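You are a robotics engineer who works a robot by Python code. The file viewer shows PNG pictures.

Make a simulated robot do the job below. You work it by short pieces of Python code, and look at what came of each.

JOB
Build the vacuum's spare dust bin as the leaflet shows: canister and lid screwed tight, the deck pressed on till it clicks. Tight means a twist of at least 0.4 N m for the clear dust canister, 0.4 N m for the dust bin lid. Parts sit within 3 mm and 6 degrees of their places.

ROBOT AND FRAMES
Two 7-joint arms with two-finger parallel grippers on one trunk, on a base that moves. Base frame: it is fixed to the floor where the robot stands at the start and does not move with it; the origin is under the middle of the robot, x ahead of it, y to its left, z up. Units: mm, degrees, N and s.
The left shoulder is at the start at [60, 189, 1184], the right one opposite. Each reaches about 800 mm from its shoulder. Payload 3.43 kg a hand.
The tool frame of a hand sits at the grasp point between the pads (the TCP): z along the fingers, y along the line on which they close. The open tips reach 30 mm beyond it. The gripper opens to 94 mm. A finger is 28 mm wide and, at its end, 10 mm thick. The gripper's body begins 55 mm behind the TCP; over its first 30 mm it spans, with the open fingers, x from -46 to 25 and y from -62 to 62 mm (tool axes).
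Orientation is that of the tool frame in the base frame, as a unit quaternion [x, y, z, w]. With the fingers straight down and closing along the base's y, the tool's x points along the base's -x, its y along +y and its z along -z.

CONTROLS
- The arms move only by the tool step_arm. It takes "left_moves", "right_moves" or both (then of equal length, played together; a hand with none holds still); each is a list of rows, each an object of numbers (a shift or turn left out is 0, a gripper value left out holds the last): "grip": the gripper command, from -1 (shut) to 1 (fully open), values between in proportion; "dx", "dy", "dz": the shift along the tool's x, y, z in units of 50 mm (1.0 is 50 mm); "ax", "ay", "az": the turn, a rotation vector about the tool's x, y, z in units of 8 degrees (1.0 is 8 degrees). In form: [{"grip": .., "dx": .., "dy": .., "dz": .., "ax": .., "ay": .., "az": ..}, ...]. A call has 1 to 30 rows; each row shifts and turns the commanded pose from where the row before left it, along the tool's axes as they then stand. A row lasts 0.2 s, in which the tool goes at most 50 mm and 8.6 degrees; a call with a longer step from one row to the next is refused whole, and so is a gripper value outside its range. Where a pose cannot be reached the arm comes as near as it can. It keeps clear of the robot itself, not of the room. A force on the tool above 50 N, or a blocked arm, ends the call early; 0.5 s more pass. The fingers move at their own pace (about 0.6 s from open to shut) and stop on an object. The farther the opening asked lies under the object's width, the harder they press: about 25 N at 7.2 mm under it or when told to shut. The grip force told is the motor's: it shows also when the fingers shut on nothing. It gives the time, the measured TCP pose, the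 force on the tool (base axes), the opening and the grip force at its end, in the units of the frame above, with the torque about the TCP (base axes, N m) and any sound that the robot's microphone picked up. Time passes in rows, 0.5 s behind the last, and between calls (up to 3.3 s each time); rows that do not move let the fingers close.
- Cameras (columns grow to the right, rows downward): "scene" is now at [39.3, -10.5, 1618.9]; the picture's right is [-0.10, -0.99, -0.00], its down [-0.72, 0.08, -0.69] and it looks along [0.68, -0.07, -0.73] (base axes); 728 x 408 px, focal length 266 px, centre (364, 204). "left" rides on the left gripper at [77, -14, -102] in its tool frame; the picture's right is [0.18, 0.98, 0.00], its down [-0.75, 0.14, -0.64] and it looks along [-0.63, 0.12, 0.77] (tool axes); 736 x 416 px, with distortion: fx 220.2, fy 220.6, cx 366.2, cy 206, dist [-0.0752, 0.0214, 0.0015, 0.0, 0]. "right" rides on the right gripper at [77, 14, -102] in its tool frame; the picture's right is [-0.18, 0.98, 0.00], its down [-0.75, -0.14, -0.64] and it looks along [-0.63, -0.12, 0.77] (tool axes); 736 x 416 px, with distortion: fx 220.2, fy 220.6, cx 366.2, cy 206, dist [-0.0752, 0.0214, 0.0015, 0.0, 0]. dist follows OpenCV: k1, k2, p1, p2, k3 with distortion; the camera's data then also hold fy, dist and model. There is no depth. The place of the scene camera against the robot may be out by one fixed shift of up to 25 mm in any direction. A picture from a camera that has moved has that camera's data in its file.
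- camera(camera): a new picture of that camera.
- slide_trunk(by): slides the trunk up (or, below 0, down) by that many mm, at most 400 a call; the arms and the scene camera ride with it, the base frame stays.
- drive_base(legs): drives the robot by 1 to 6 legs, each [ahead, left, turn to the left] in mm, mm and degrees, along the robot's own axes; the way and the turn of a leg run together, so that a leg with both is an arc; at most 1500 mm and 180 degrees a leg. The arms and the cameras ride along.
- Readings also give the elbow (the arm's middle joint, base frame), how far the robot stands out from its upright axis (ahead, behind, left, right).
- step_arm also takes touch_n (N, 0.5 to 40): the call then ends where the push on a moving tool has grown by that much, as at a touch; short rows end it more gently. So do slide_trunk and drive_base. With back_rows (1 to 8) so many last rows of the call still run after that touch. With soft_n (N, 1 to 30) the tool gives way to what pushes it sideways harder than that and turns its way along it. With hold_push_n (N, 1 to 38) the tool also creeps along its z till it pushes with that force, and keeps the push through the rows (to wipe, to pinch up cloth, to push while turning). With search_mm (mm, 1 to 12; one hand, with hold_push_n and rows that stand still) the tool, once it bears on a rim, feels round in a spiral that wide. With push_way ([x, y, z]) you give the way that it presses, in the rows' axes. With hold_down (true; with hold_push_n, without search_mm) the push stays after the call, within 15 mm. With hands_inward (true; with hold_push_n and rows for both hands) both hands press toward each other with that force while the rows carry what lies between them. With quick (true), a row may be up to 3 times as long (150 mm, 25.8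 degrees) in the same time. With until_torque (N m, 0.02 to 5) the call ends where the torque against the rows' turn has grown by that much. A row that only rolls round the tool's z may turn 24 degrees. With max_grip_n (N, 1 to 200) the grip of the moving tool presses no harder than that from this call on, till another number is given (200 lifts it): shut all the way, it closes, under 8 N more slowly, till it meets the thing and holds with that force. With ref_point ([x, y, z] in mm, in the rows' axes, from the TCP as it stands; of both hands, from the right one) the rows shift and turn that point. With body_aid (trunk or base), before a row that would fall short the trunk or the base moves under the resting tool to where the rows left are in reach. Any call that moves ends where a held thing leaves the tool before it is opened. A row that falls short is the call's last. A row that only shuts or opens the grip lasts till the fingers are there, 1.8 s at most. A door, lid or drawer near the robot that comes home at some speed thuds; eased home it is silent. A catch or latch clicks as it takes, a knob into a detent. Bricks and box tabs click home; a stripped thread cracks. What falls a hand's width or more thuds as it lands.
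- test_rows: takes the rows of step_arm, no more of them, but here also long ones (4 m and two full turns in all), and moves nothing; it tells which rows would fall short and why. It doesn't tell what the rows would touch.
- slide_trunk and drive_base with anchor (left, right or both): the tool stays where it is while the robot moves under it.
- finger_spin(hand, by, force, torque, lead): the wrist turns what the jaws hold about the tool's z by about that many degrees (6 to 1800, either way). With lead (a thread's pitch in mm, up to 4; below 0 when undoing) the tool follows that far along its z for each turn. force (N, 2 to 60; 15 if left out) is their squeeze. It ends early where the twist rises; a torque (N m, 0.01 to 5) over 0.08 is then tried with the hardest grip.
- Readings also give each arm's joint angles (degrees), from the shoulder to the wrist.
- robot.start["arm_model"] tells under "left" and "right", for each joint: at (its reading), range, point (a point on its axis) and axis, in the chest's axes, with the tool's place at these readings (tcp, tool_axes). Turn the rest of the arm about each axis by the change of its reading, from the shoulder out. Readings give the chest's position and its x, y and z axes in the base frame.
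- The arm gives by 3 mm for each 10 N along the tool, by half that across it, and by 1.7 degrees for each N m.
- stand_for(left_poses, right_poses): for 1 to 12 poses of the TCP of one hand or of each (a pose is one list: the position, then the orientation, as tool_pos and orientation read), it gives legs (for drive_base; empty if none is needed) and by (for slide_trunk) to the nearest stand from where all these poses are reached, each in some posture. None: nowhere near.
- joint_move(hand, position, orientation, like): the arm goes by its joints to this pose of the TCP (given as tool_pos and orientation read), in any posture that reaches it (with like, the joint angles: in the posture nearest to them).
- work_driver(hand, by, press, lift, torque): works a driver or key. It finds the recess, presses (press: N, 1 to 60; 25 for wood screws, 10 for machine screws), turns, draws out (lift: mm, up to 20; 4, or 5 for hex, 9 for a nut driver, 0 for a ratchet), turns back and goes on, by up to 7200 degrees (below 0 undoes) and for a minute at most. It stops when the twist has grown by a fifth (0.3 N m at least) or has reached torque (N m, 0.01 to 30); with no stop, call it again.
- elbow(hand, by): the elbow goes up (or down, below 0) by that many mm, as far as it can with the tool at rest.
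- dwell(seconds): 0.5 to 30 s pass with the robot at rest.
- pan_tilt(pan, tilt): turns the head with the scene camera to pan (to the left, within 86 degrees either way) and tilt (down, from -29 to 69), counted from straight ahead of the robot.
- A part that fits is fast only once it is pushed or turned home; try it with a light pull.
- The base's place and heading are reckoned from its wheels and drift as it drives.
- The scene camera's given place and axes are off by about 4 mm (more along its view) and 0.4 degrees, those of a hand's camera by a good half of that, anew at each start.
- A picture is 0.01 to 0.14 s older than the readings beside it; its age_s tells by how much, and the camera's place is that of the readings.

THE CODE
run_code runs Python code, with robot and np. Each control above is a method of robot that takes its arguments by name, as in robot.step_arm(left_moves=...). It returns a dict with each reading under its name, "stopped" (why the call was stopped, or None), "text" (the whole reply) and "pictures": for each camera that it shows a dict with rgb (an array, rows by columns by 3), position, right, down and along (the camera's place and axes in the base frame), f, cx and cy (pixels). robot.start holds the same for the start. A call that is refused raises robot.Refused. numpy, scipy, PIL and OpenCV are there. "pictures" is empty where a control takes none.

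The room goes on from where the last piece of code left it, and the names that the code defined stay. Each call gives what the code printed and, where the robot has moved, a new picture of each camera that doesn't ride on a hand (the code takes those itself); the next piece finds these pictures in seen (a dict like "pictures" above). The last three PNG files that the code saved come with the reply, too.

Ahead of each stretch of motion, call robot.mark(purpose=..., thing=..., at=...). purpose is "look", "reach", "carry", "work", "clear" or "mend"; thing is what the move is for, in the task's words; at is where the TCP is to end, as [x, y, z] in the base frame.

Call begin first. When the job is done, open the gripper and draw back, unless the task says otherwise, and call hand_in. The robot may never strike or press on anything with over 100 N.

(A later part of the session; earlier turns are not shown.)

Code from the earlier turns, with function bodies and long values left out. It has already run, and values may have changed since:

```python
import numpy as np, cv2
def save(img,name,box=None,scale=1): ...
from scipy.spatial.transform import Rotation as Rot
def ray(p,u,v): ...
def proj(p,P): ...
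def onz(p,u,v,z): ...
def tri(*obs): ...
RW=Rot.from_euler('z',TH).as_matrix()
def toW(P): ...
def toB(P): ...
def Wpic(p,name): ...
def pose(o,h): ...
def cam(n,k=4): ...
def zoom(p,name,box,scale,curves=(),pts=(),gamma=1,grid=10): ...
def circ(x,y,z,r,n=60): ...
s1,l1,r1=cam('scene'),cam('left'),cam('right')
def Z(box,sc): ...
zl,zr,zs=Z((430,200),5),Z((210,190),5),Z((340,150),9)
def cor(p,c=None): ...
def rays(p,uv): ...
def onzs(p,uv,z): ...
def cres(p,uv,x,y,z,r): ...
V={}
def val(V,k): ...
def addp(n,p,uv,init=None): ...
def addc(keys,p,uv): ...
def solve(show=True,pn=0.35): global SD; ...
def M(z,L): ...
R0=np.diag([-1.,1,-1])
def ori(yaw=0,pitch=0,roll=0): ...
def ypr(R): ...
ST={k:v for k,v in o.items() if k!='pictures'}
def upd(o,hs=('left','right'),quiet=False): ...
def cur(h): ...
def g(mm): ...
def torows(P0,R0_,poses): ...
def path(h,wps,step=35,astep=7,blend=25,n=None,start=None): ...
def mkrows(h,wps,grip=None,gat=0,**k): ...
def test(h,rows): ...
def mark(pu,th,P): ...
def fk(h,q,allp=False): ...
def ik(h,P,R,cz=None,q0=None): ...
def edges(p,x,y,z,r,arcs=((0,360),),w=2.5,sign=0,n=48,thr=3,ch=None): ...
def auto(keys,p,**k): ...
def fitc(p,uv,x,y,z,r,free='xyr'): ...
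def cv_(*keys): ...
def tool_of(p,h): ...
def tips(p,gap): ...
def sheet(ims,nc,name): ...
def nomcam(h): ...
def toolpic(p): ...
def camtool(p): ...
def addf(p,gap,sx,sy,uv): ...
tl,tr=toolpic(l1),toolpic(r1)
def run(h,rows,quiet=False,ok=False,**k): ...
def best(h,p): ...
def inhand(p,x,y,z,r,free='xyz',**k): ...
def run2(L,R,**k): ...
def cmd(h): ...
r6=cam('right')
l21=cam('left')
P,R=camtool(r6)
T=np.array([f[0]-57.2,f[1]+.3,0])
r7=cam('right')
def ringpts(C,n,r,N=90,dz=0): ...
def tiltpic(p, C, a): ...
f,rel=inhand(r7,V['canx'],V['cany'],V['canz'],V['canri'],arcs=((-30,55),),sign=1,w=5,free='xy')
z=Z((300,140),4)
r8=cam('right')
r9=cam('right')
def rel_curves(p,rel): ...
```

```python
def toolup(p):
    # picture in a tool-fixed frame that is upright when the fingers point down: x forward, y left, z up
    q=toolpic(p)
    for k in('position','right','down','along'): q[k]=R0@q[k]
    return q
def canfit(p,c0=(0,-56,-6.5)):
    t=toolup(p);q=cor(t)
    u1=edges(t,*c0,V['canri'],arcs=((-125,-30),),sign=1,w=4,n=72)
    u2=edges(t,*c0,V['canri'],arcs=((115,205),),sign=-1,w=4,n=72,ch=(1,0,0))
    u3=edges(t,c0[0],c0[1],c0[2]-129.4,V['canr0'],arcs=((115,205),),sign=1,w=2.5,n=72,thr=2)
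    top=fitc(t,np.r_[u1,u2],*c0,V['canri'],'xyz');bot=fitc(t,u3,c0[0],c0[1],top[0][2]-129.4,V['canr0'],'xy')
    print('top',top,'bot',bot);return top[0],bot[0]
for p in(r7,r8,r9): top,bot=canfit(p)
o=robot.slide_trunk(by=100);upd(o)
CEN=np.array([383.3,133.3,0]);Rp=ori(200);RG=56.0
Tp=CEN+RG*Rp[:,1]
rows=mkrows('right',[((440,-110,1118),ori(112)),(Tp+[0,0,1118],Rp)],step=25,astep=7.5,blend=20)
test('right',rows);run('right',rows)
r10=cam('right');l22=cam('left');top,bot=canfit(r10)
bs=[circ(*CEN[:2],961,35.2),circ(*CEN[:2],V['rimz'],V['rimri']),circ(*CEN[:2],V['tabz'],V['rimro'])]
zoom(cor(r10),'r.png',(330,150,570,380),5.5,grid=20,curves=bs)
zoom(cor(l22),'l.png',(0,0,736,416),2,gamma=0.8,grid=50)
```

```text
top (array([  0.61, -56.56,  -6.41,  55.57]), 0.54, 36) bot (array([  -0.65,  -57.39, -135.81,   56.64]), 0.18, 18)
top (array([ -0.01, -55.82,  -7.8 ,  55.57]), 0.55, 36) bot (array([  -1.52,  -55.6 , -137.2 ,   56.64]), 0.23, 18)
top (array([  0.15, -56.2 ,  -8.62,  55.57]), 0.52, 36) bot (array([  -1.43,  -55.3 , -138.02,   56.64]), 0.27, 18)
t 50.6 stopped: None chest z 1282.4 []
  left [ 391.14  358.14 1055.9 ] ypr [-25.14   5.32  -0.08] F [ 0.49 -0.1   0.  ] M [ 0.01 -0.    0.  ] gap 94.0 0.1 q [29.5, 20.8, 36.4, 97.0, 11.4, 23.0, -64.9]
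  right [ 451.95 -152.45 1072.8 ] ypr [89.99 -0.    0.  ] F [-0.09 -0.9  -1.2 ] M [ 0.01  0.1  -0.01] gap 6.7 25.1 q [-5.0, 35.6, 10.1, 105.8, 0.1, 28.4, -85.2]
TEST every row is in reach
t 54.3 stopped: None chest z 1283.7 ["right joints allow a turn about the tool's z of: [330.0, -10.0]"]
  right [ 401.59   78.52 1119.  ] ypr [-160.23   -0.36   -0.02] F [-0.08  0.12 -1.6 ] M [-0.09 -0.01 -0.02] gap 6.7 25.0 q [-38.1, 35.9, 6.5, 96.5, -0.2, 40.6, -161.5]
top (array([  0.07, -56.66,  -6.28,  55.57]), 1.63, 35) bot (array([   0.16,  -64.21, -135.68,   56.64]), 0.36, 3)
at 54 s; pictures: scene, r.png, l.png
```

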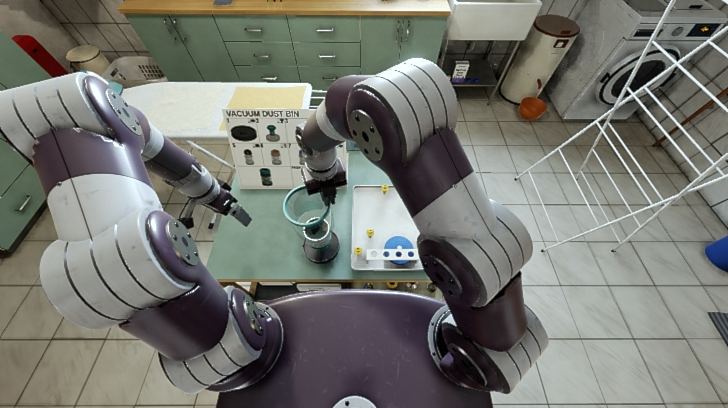

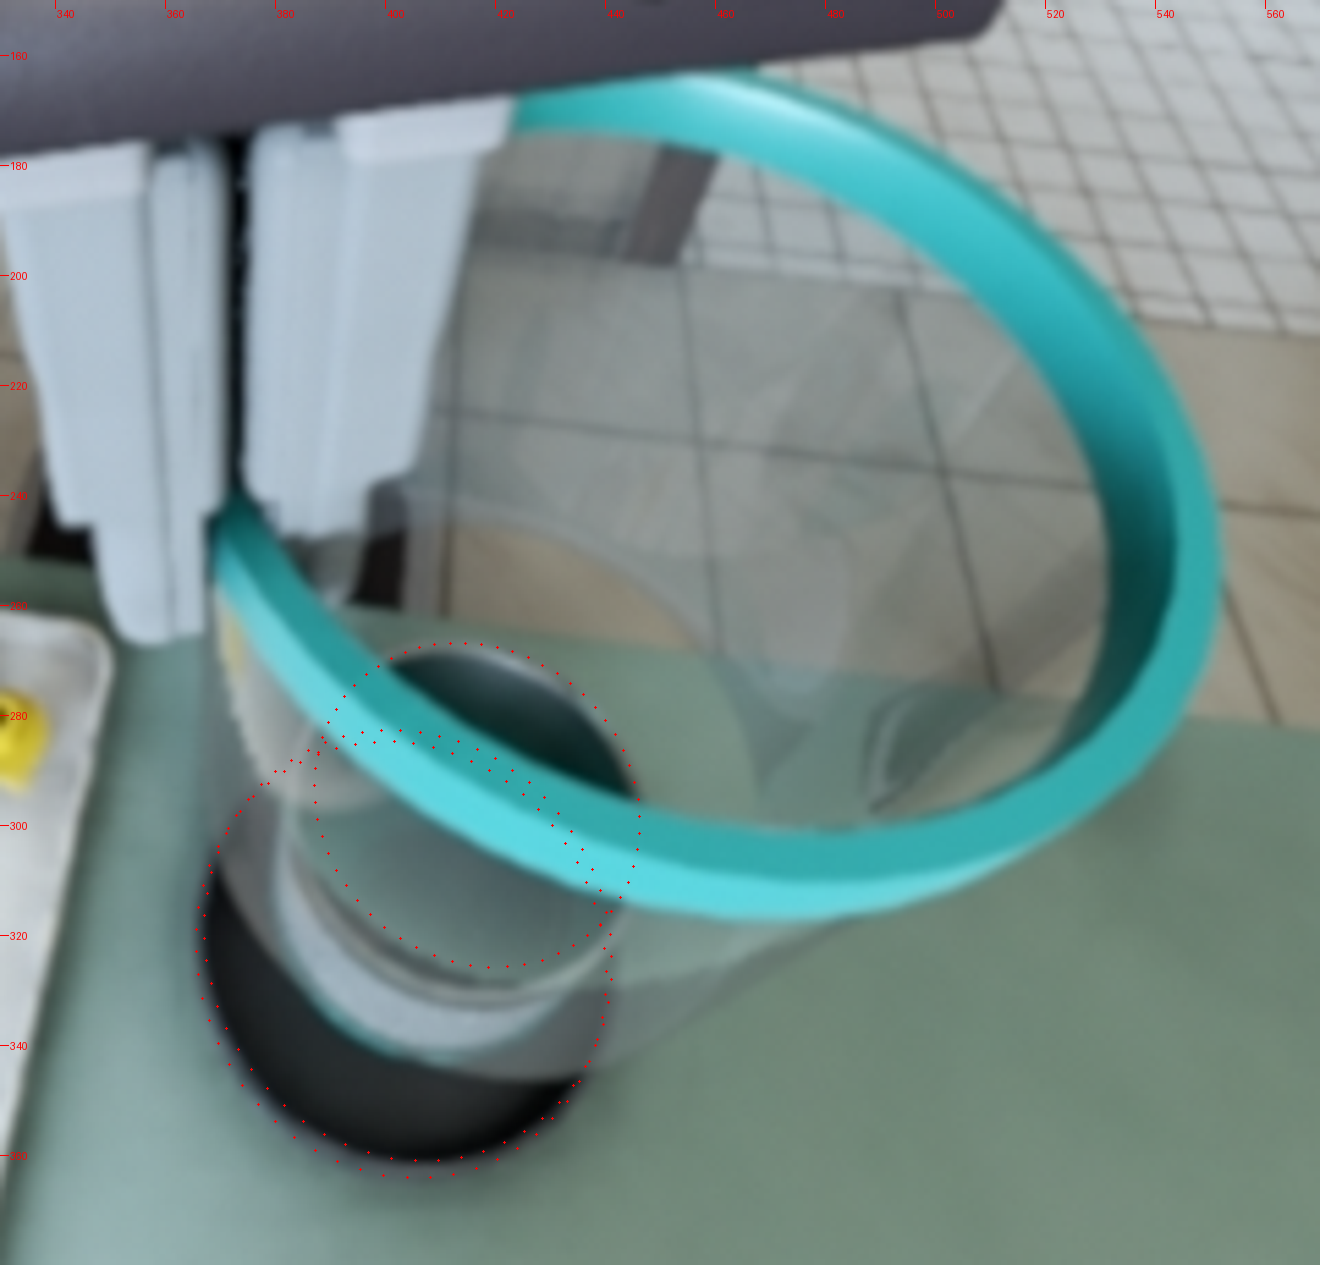

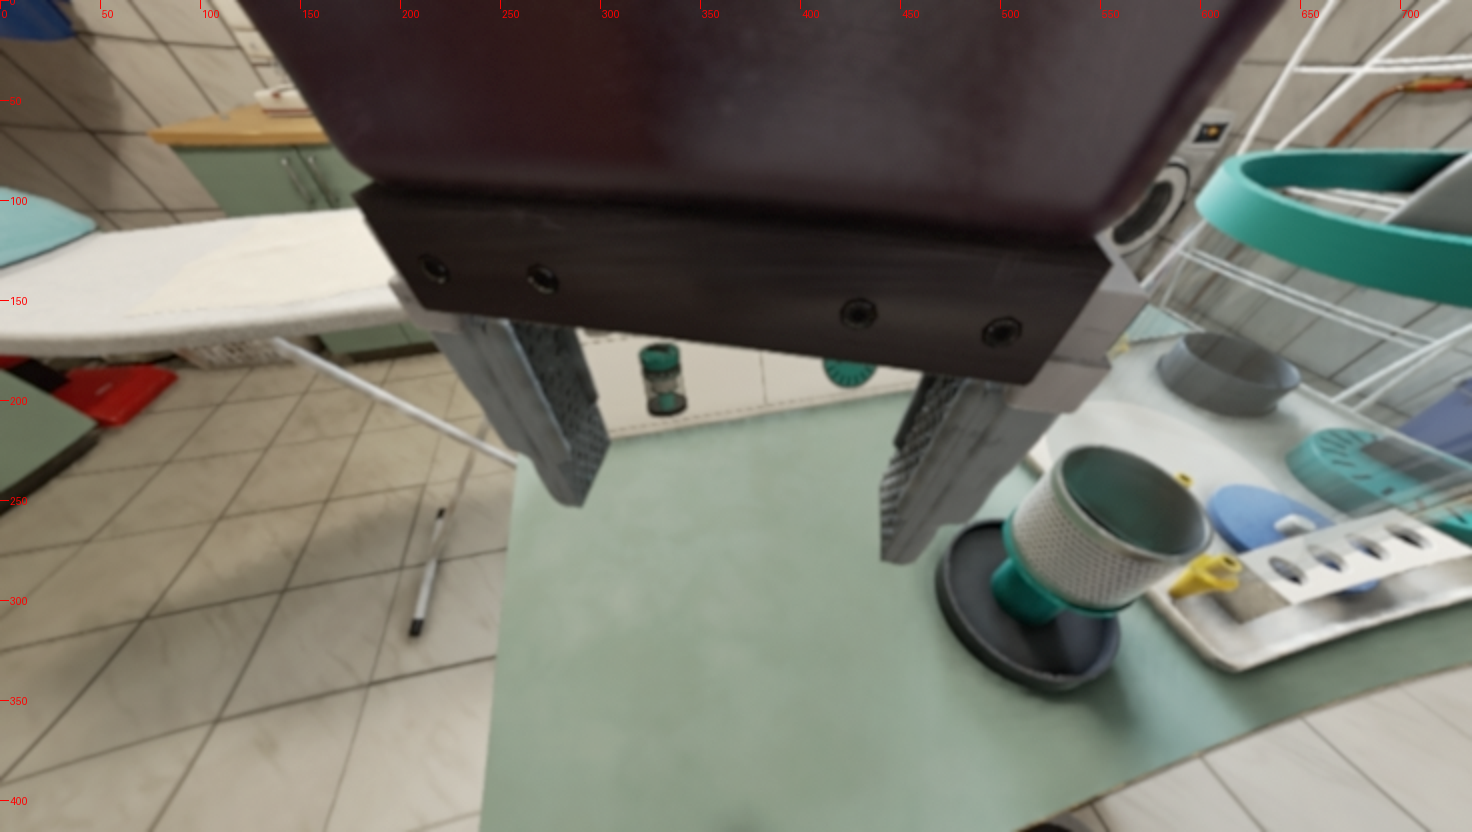

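```python
st=best('right',r10)
run('right',mkrows('right',[(Tp+[0,0,988],Rp)],step=26,start=st))
r11=cam('right');l23=cam('left');print(camtool(r11)[0],ypr(camtool(r11)[1]))
P,R=camtool(r11)
def cancv(P,R,top=(0.1,-56,-8.6),bot=(-1.4,-55.3,-138)):
    a=P+R@R0@np.array(top);b=P+R@R0@np.array(bot);print('top',a,'bot',b);return [ringpts(a,a-b,V['canri']),ringpts(b,a-b,V['canr0'])]
cc=cancv(P,R)
zoom(cor(r11),'r.png',(340,150,570,370),6,grid=20,curves=cc[:1],gamma=.6)
zoom(cor(l23),'l.png',(450,180,670,360),6.5,gamma=0.6,grid=20,curves=cc[:1])
sheet([zoom(cor(r11),None,(355,230,490,365),5.5,grid=20,curves=cc[1:]+bs[1:2],gamma=.6),zoom(cor(l23),None,(455,240,590,360),5.5,gamma=0.6,grid=20,curves=cc[1:]+bs[2:])],2,'t.png')
```

```text
t 56.1 stopped: None chest z 1283.8 ["right joints allow a turn about the tool's z of: [330.0, -10.0]"]
  right [401.6   81.49 987.5 ] ypr [-159.98    0.05   -0.25] F [ 0.25 -0.26 -0.2 ] M [-0.09 -0.06 -0.02] gap 6.7 25.3 q [-38.2, 51.4, 12.9, 89.5, 0.6, 26.2, -162.4]
[399.61  82.51 989.49] [-159.91    0.11   -0.21]
top [380.26 135.09 981.1 ] bot [381.52 135.31 851.69]
at 56 s; pictures: scene, r.png, l.png, t.png
```

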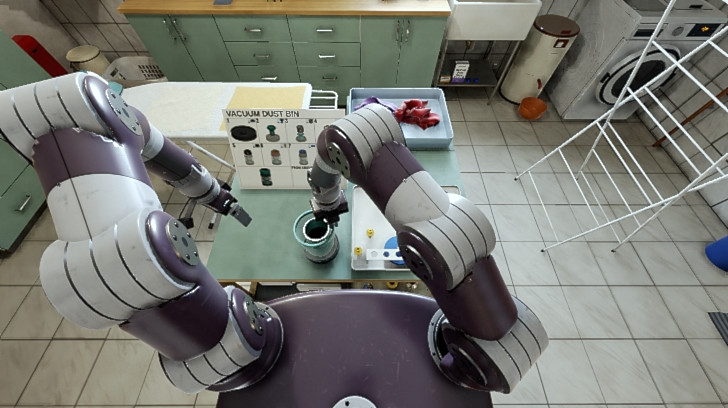

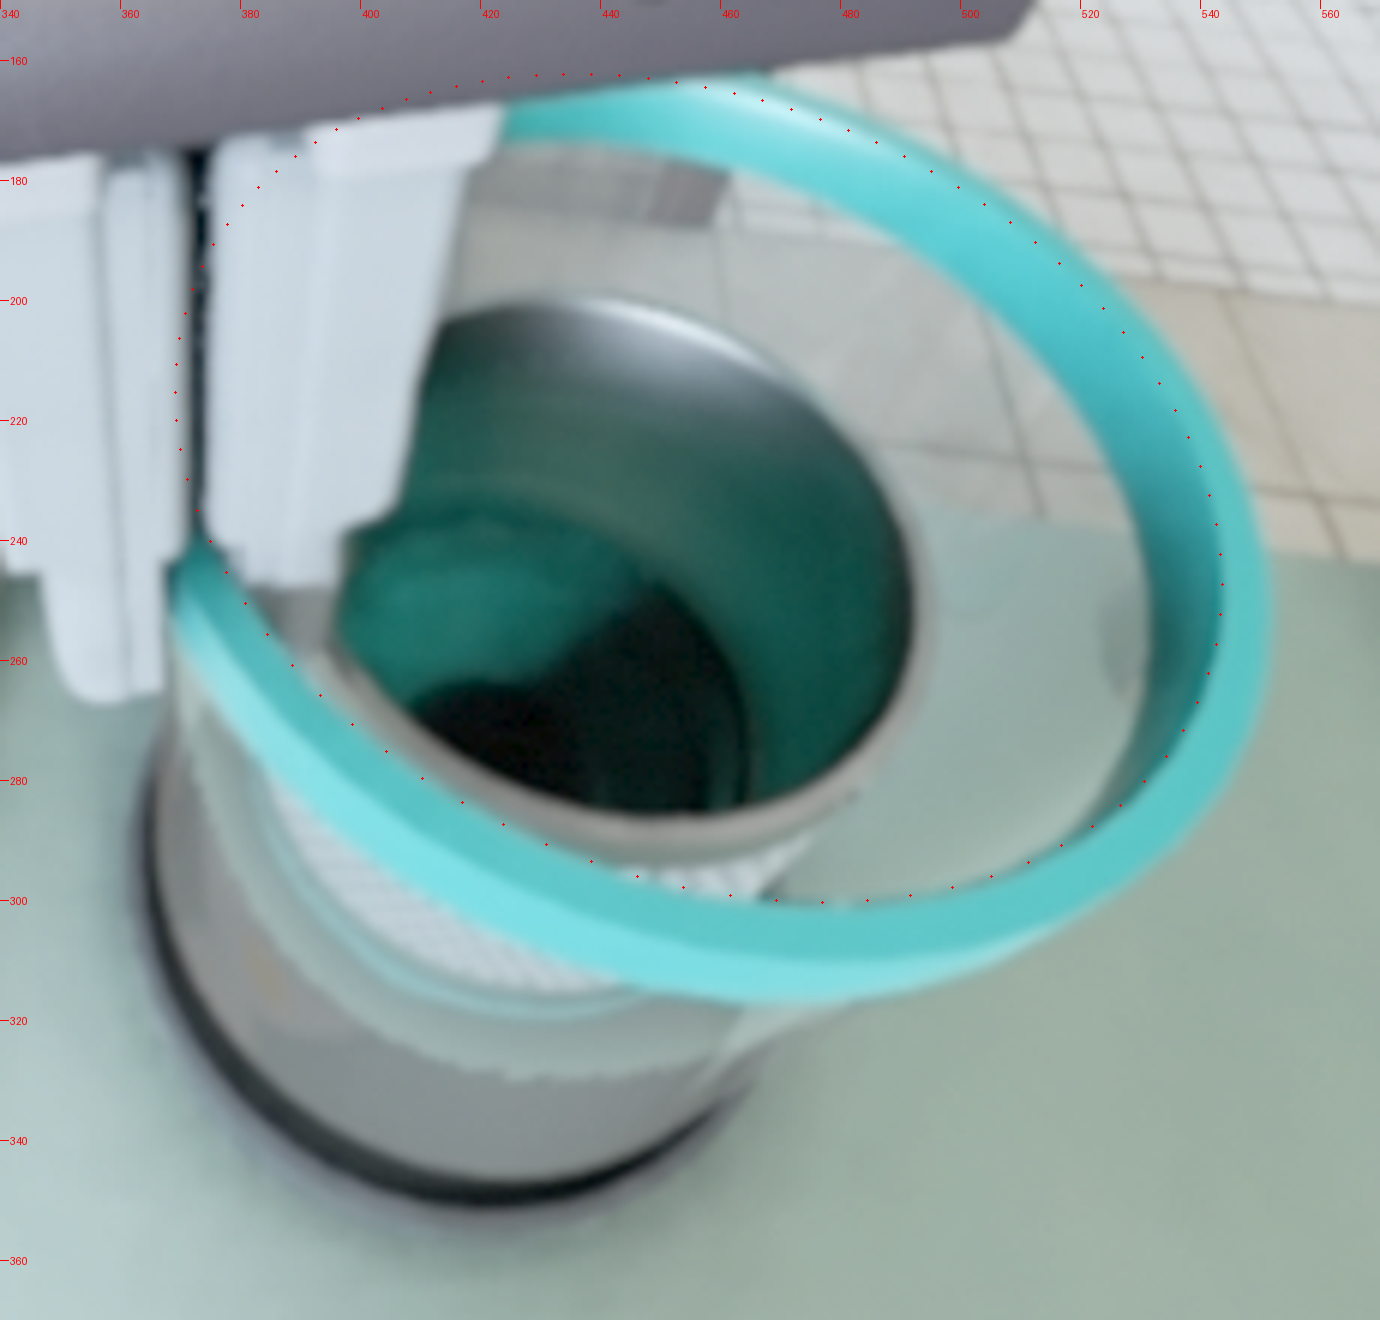

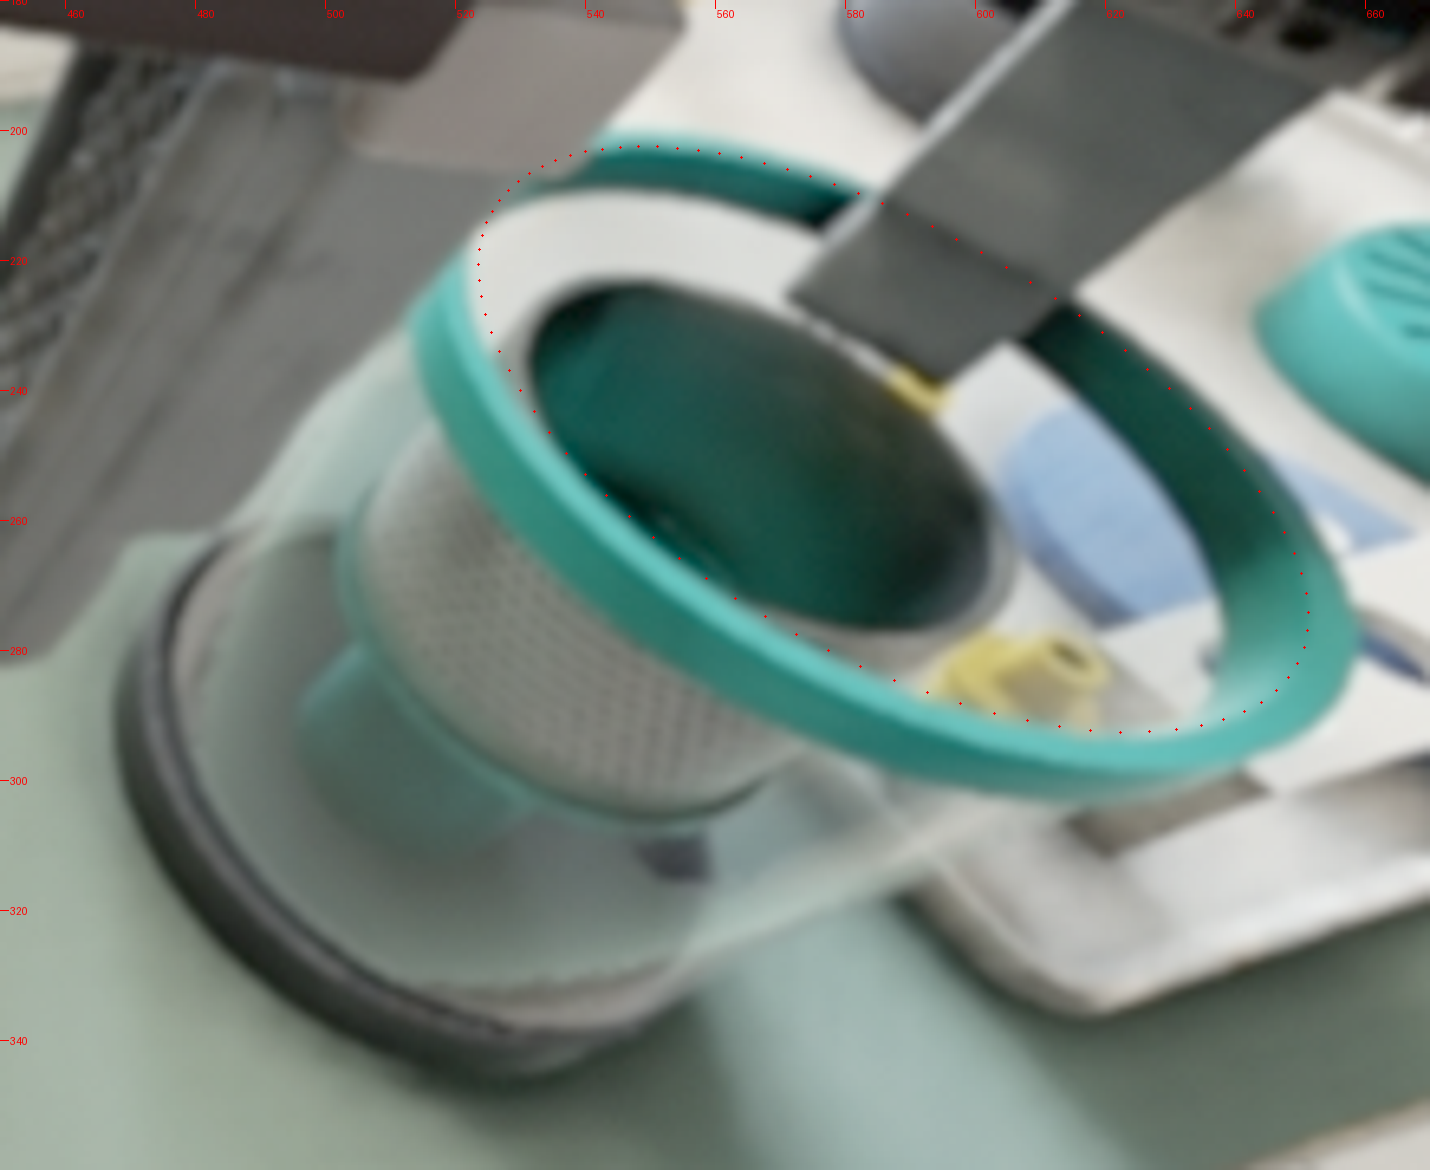

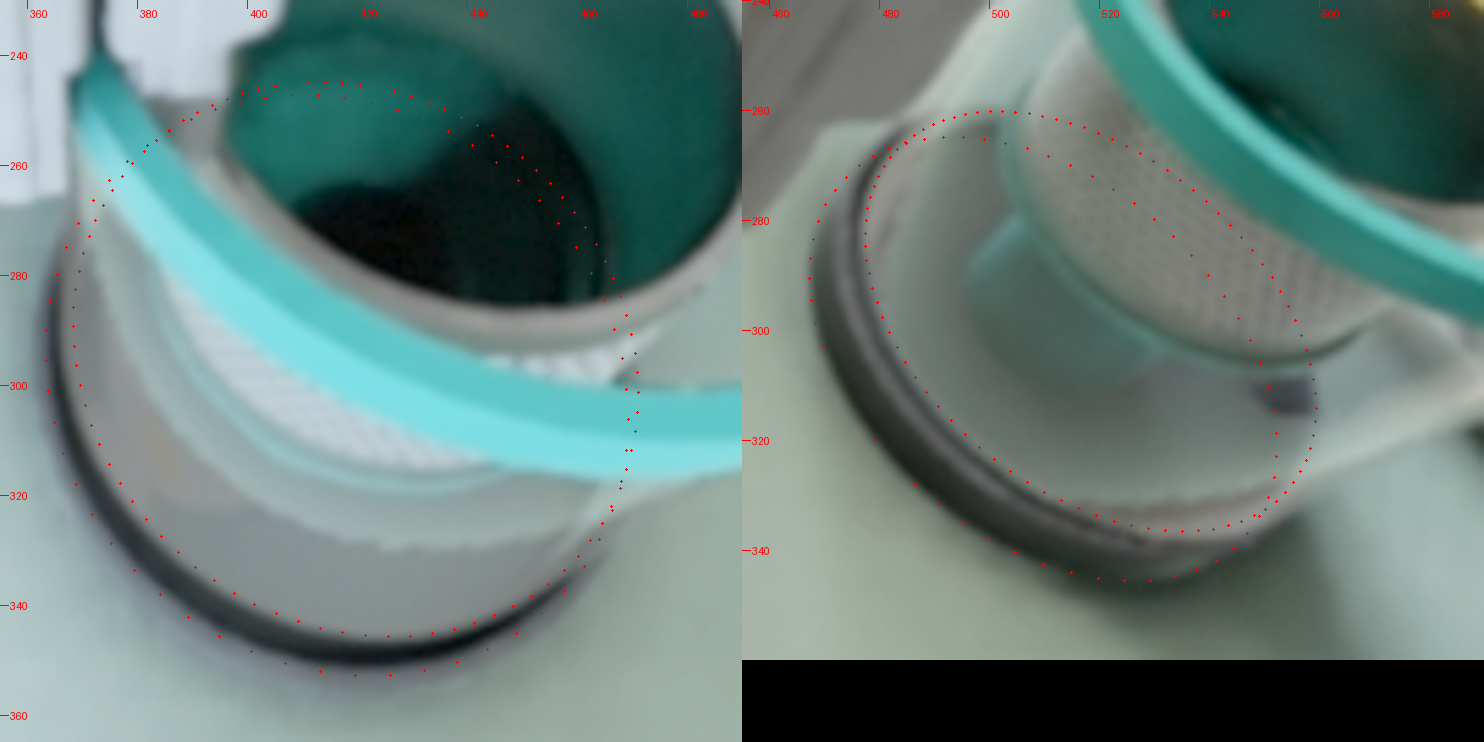

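```python
print('right cam')
a,_=inhand(r11,381.5,135.3,851.7,57,free='xy',arcs=((-80,35),),sign=-1,w=2.5,n=72)
b,_=inhand(r11,381.8,134,V['rimz']+1,60,free='xy',arcs=((-80,35),),sign=1,w=2.5,n=72)
a2,_=inhand(r11,381.5,135.3,851.7,57,free='xyr',arcs=((-90,45),),sign=-1,w=2.5,n=72)
b2,_=inhand(r11,381.8,134,V['rimz']+1,60,free='xyr',arcs=((-90,45),),sign=1,w=2.5,n=72)
c,_=inhand(r11,381.8,134,962,35.2,free='xyz',arcs=((-30,170),),sign=1,w=4)
z=Z((340,150),6)
print('top',fitc(r11,M(z,[(800,87),(950,155),(1080,248),(1190,375),(1255,510),(1274,620),(1255,745),(1190,845),(1100,902),(950,953),(800,961),(650,941),(500,885),(400,825),(300,740)]),380,135,981,V['canro'],'xyz'))
print('left cam')
z=Z((450,180),6.5)
print('bot',fitc(l23,M(z,[(195,590),(172,665),(185,750),(235,845),(310,930),(400,990),(500,1022),(590,1027)]),381,135,850.5,57,'xy'))
print('base',fitc(l23,M(z,[(135,630),(113,725),(135,820),(200,920),(300,1005),(410,1060),(510,1077)]),381,135,V['tabz'],V['rimro'],'xy'))
c,_=inhand(l23,382,134,961,35.2,free='xyz',arcs=((-190,60),),sign=1,w=4)
print('top',fitc(l23,M(z,[(620,132),(720,140),(850,180),(1100,300),(1200,380),(1290,480),(1350,600),(1340,690),(1250,750),(1120,768),(960,738),(800,665),(640,555),(520,440),(450,330)]),380,135,981,V['canro'],'xyz'))
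```

```text
right cam
fit (array([381.85, 133.81, 851.7 ,  57.  ]), 0.29, 23) in tool [  1.19 -53.78 137.99]
fit (array([382.56, 133.1 , 842.84,  60.  ]), 0.16, 23) in tool [  1.63 -52.84 146.84]
fit (array([380.35, 134.4 , 851.7 ,  58.39]), 0.1, 27) in tool [ -0.01 -54.85 137.99]
fit (array([382.48, 133.06, 842.84,  60.07]), 0.29, 27) in tool [  1.54 -52.83 146.84]
fit (array([395.04, 124.09, 975.89,  35.2 ]), 0.62, 19) in tool [ 10.01 -40.57  13.73]
top (array([380.06, 135.9 , 980.28,  60.38]), 0.57, 15)
left cam
bot (array([380.54, 136.44, 850.5 ,  57.  ]), 0.23, 8)
base (array([383.45, 132.73, 824.25,  62.88]), 0.31, 7)
fit (array([379.18, 148.1 , 972.24,  35.2 ]), 0.42, 33) in tool [ -70.91 -195.84   91.61]
top (array([380.72, 136.59, 981.72,  60.38]), 0.74, 15)
at 56 s; pictures: none, as the robot has not moved
```

```python
P,R=best('right',r11);dR=Rot.from_rotvec(np.radians([.65,.13,0])).as_matrix();R2=dR@R
d=np.array([2.5,-3.2])
rows=torows(P,R,[(P+[d[0],d[1],-dz],R2) for dz in (2,4,7,10,13,16,19,22,25)])
o=run('right',rows,touch_n=6)
r12=cam('right');l24=cam('left');P,R=camtool(r12);print(P,ypr(R))
sheet([zoom(cor(r12),None,(350,160,560,365),3.6,grid=20,curves=bs[:2],gamma=.6),zoom(cor(l24),None,(455,200,645,360),3.9,gamma=0.6,grid=20,curves=bs[:1]+bs[2:])],2,'t.png')
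```

```text
t 57.3 stopped: stopped in row 4 (right hand): the force on the tool changed by as much as was asked; the commanded pose now lies on the row's line, as far along as the tool got chest z 1283.7 ["right joints allow a turn about the tool's z of: [330.0, 0.0]", "stopped in row 4 (right hand): the force on the tool changed by as much as was asked; the commanded pose now lies on the row's line, as far along as the tool got"]
  right [406.4   79.03 986.9 ] ypr [-159.87    0.17   -0.65] F [-0.71 -0.46 -1.5 ] M [-0.08 -0.   -0.04] gap 6.7 24.9 q [-37.4, 51.5, 13.1, 89.4, 1.6, 25.8, -164.1]
[403.78  78.58 987.15] [-159.99    0.02   -0.84]
at 57 s; pictures: scene, t.png
```

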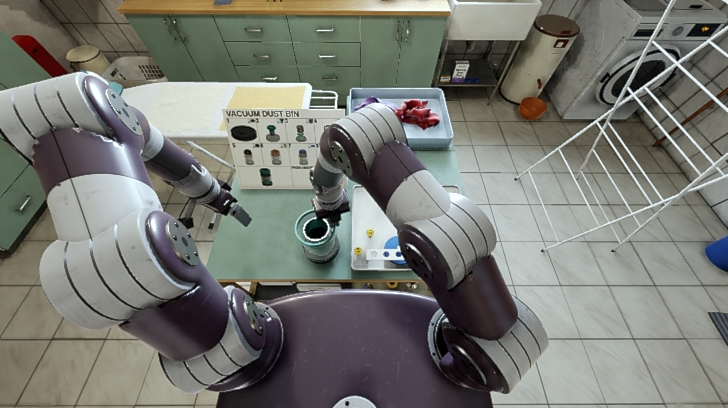

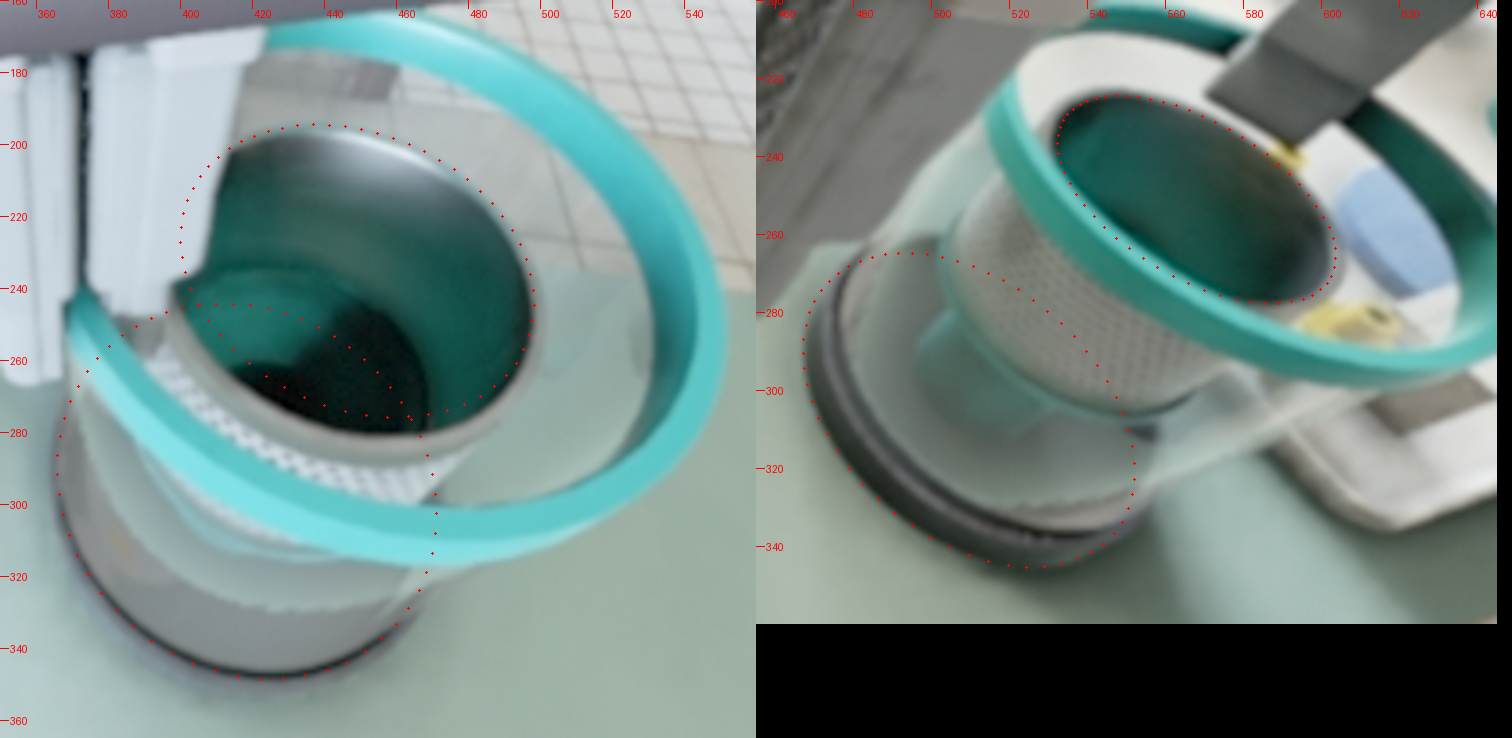

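```python
a2,_=inhand(r12,383.5,132,849,58.4,free='xy',arcs=((-90,45),),sign=-1,w=2.5,n=72)
b2,_=inhand(r12,382.5,133,V['rimz']+1,60,free='xy',arcs=((-90,45),),sign=1,w=2.5,n=72)
P,R=best('right',r12)
pts=[P+R@[x,-(3.35+t),zz] for x in(14,-14) for t,zz in((10,30),(14,0))]
zoom(cor(l24),'l.png',(455,200,645,360),7.5,gamma=0.55,grid=20,pts=pts,curves=[circ(383,133,842,62.9),circ(383,133,961,39.3)])
zoom(cor(l21),'l2.png',(485,210,630,330),9,gamma=0.45,grid=20,curves=[circ(383.6,132.6,842,62.9),circ(383.6,132.6,848,62.9)])
zoom(cor(r12),'r.png',(350,180,520,365),7,grid=20,gamma=.6,curves=[circ(383,133,961,39.3)])
```

```text
fit (array([383.96, 132.42, 849.  ,  58.4 ]), 0.25, 26) in tool [ -0.15 -55.35 138.97]
fit (array([384.01, 131.92, 842.84,  60.  ]), 0.61, 27) in tool [ -0.27 -54.77 145.12]
at 57 s; pictures: l.png, l2.png, r.png
```

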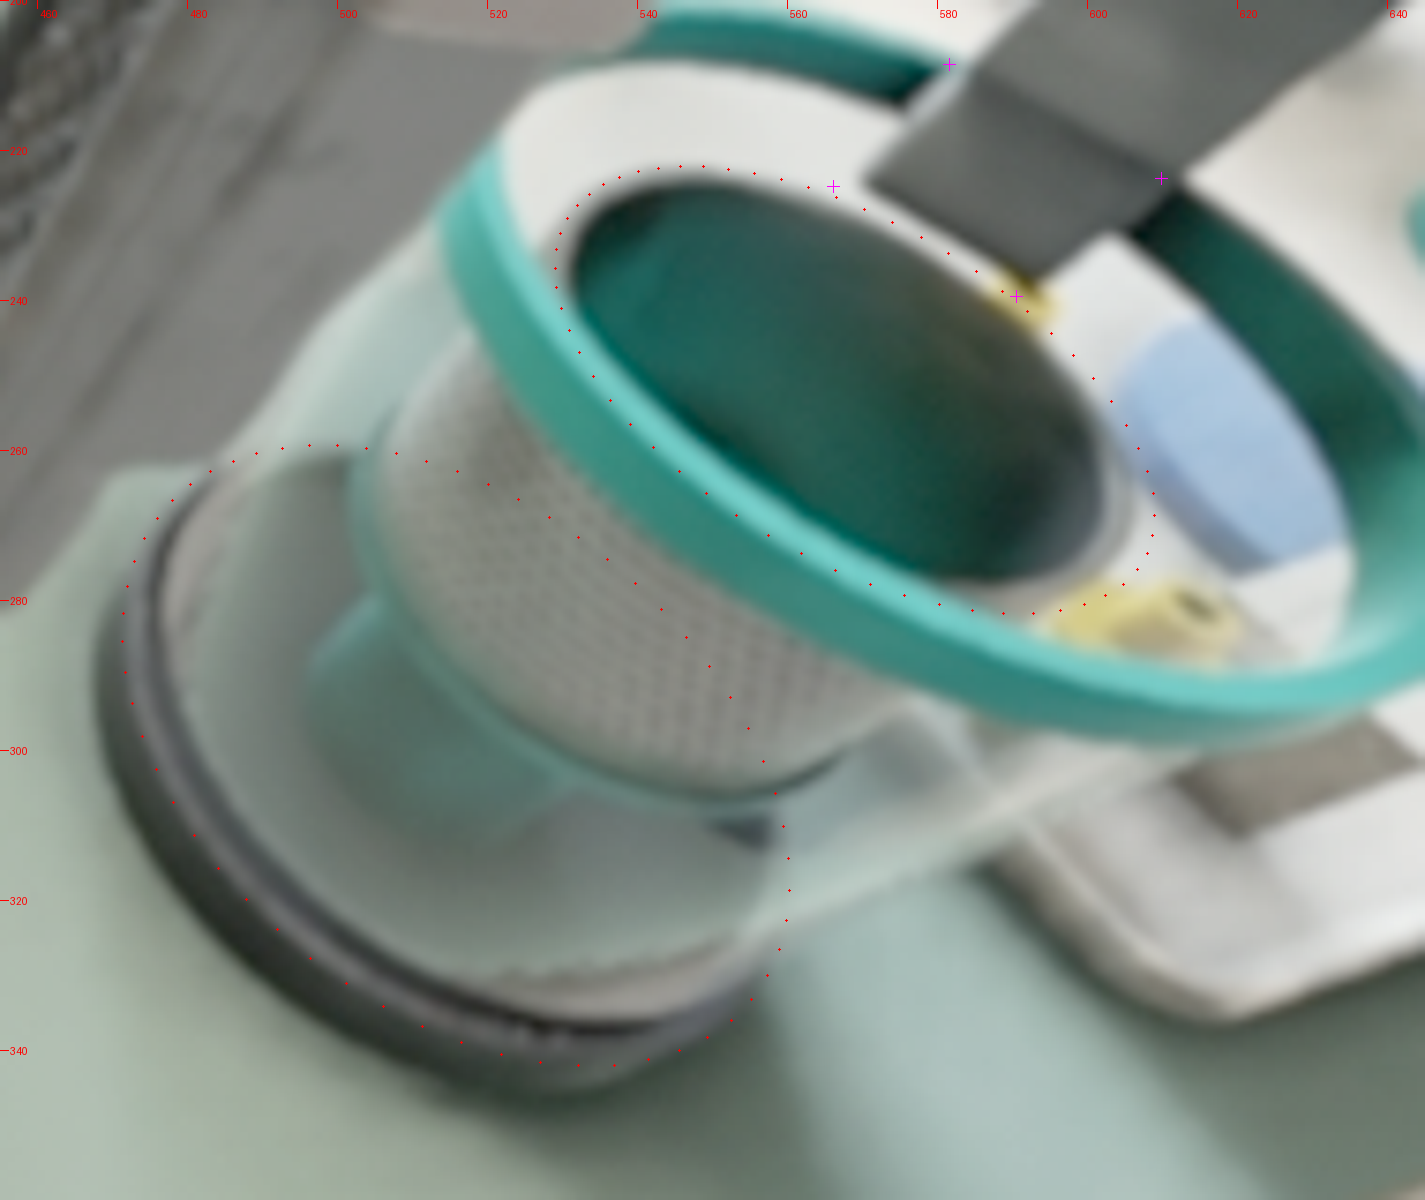

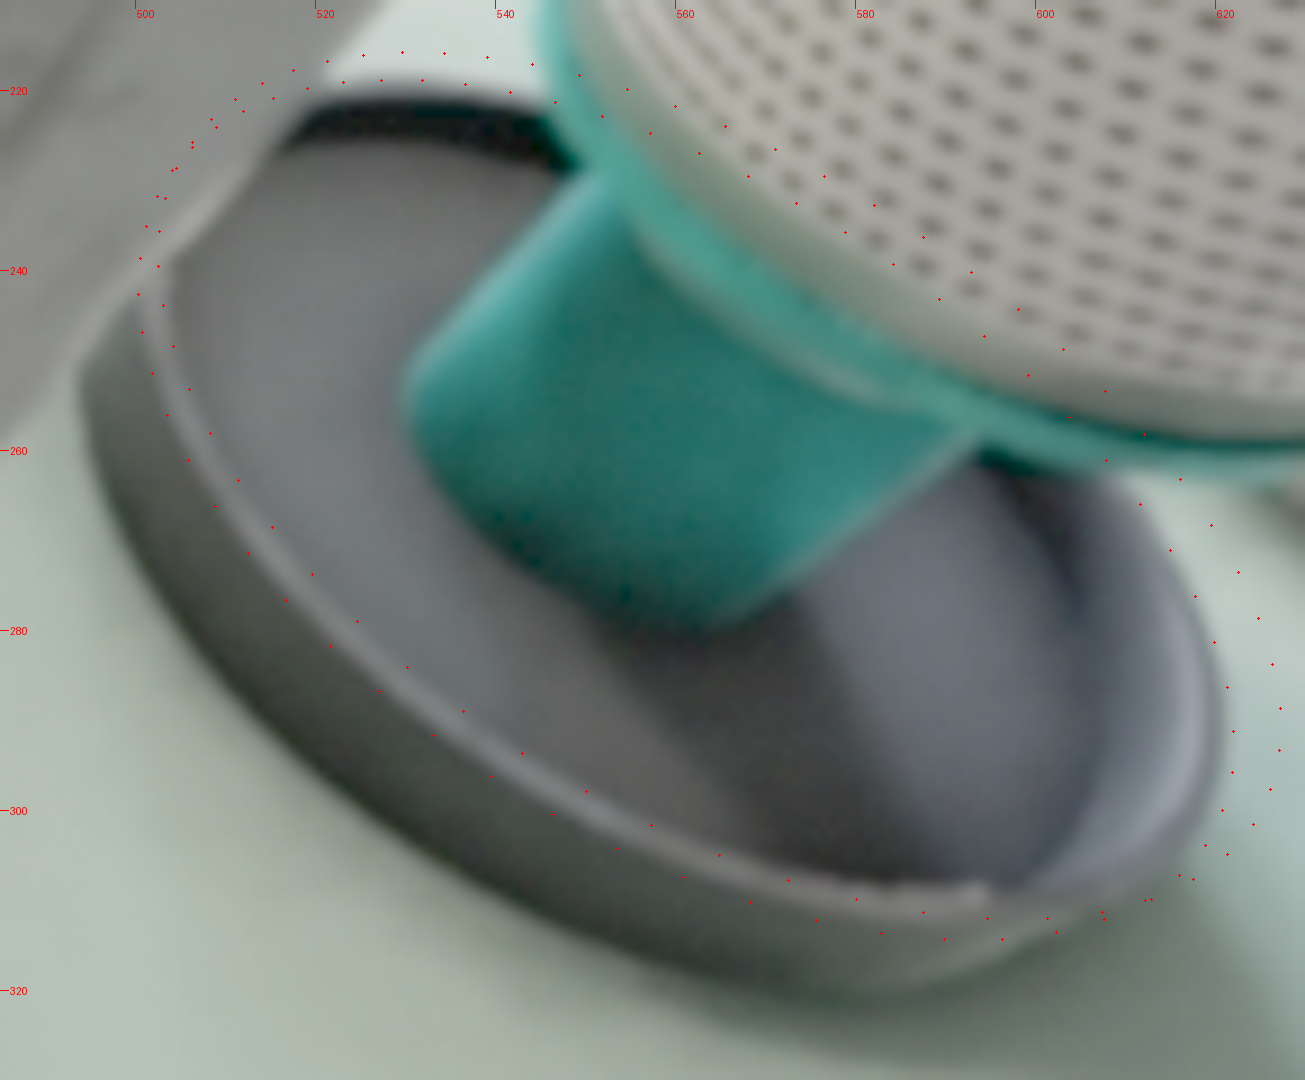

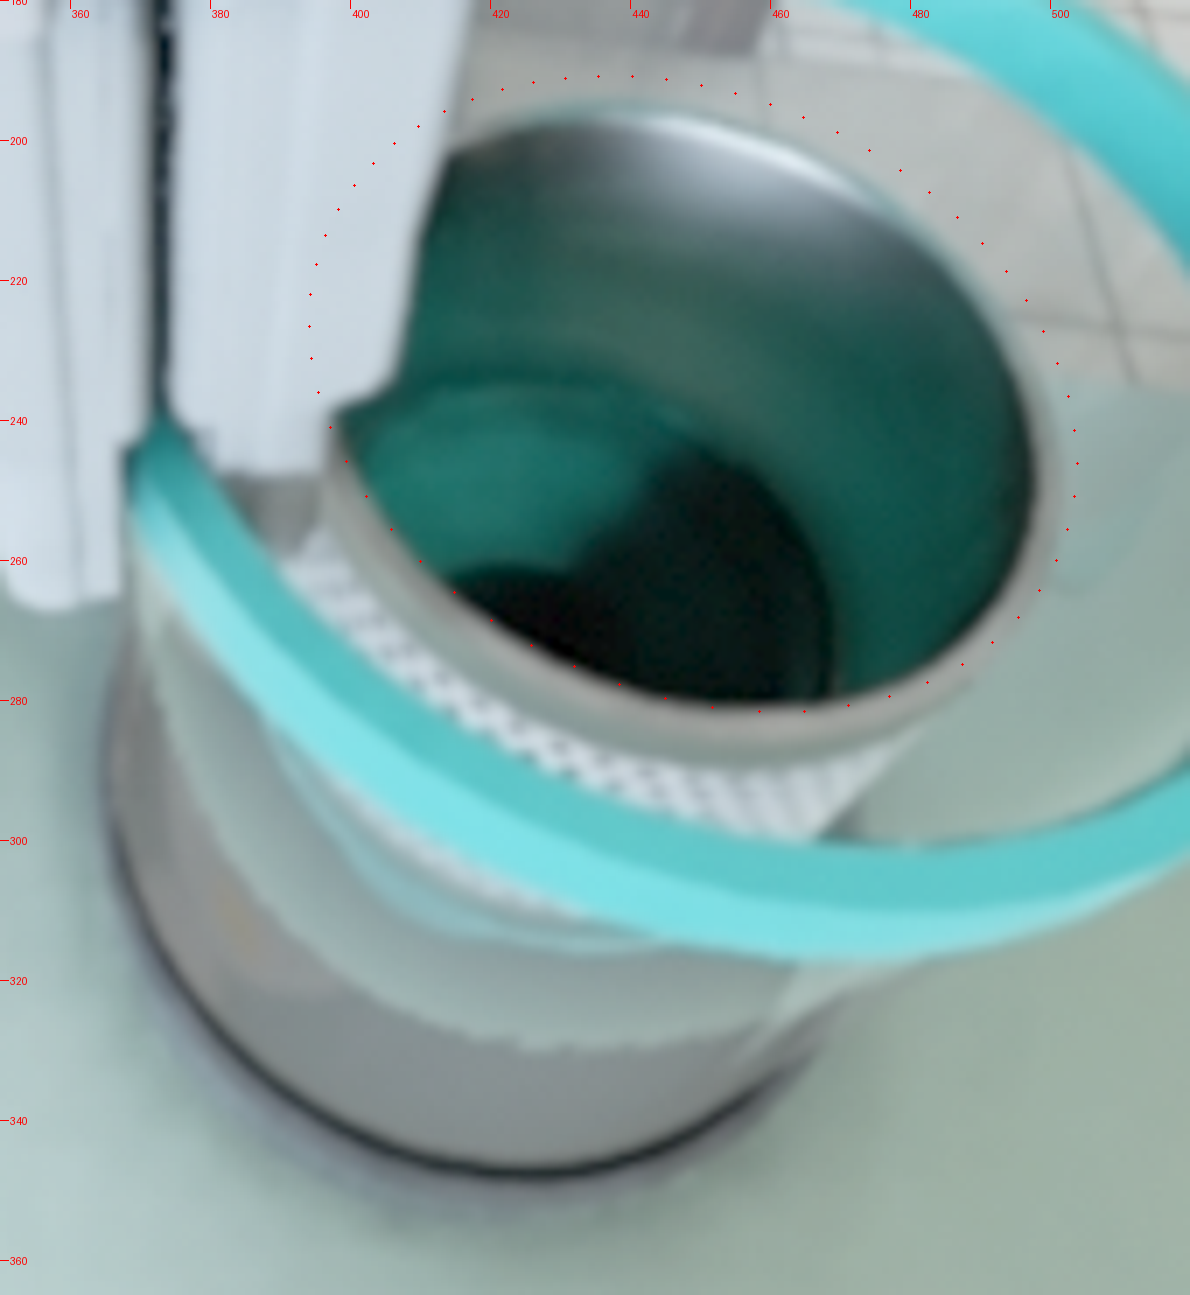

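```python
def wrench(h): return np.array(ST[h+'_contact_force'])@RW,np.array(ST[h+'_moment'])@RW
o=run('right',[{'dz':.03},{'dz':.03},{},{},{}]);print(o['text'])
F,Mo=wrench('right');F=F-[0,0,-1.5];Mo=Mo-[-.08,-.03,0]
print('contact offset from TCP',1000*np.array([-Mo[1],Mo[0]])/F[2])
r13=cam('right');l25=cam('left');P,R=camtool(r13);print(P,ypr(R))
sheet([zoom(cor(r13),None,(350,160,560,365),3.6,grid=20,gamma=.6),zoom(cor(l25),None,(455,200,645,360),3.9,gamma=0.6,grid=20,curves=bs[:1]+bs[2:])],2,'t.png')
```

```text
t 58.5 stopped: None chest z 1283.7 ["right joints allow a turn about the tool's z of: [330.0, 0.0]"]
  right [404.2   77.35 983.3 ] ypr [-159.87    0.06   -0.61] F [-0.11  0.43 -1.1 ] M [-0.1  -0.01  0.  ] gap 6.7 25.6 q [-37.4, 51.8, 13.3, 89.3, 1.6, 25.3, -164.1]
time: 58.5
left_tool_pos: [600.7, 239.3, 1056.6]
left_orientation: [0.113, 0.992, -0.007, 0.046]
left_contact_force: [0.0, -0.2, -0.3]
left_mean force: [0.0, 0.24, 0.27]
left_moment: [-0.02, 0.02, 0.03]
left_finger_gap: 94.0
left_grasp_force: 0.2
left_joint angles: [29.5, 20.7, 36.4, 97.1, 11.3, 23.0, -64.8]
left_elbow: [470.7, 139.6, 1486.6]
right_tool_pos: [672.6, -33.6, 983.3]
right_orientation: [0.961, 0.277, -0.002, -0.005]
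right_contact_force: [-0.2, 0.4, -1.1]
right_mean force: [0.1, -0.26, -1.86]
right_moment: [-0.1, -0.03, 0.0]
right_finger_gap: 6.7
right_grasp_force: 25.6
right_joint angles: [-37.4, 51.8, 13.3, 89.3, 1.6, 25.3, -164.1]
right_elbow: [574.0, -150.2, 1419.3]
right joints allow a turn about the tool's z of: [330.0, 0.0]
trunk travel left (down, up): [-857.0, 133.0]
robot x, y, heading: [292.5, -193.4, 11.8]
stands out: [506.0, 242.0, 423.0, 279.0]
chest position: [295.4, -190.7, 1283.7]
chest axes: [[0.978, 0.2084, -0.0018], [-0.2084, 0.978, -0.0014], [0.0014, 0.0018, 1.0]]
head pan, tilt: [0.1, 58.1]
contact offset from TCP [-53.75 -60.14]
[402.65  77.68 984.07] [-160.01    0.     -0.66]
at 59 s; pictures: scene, t.png
```

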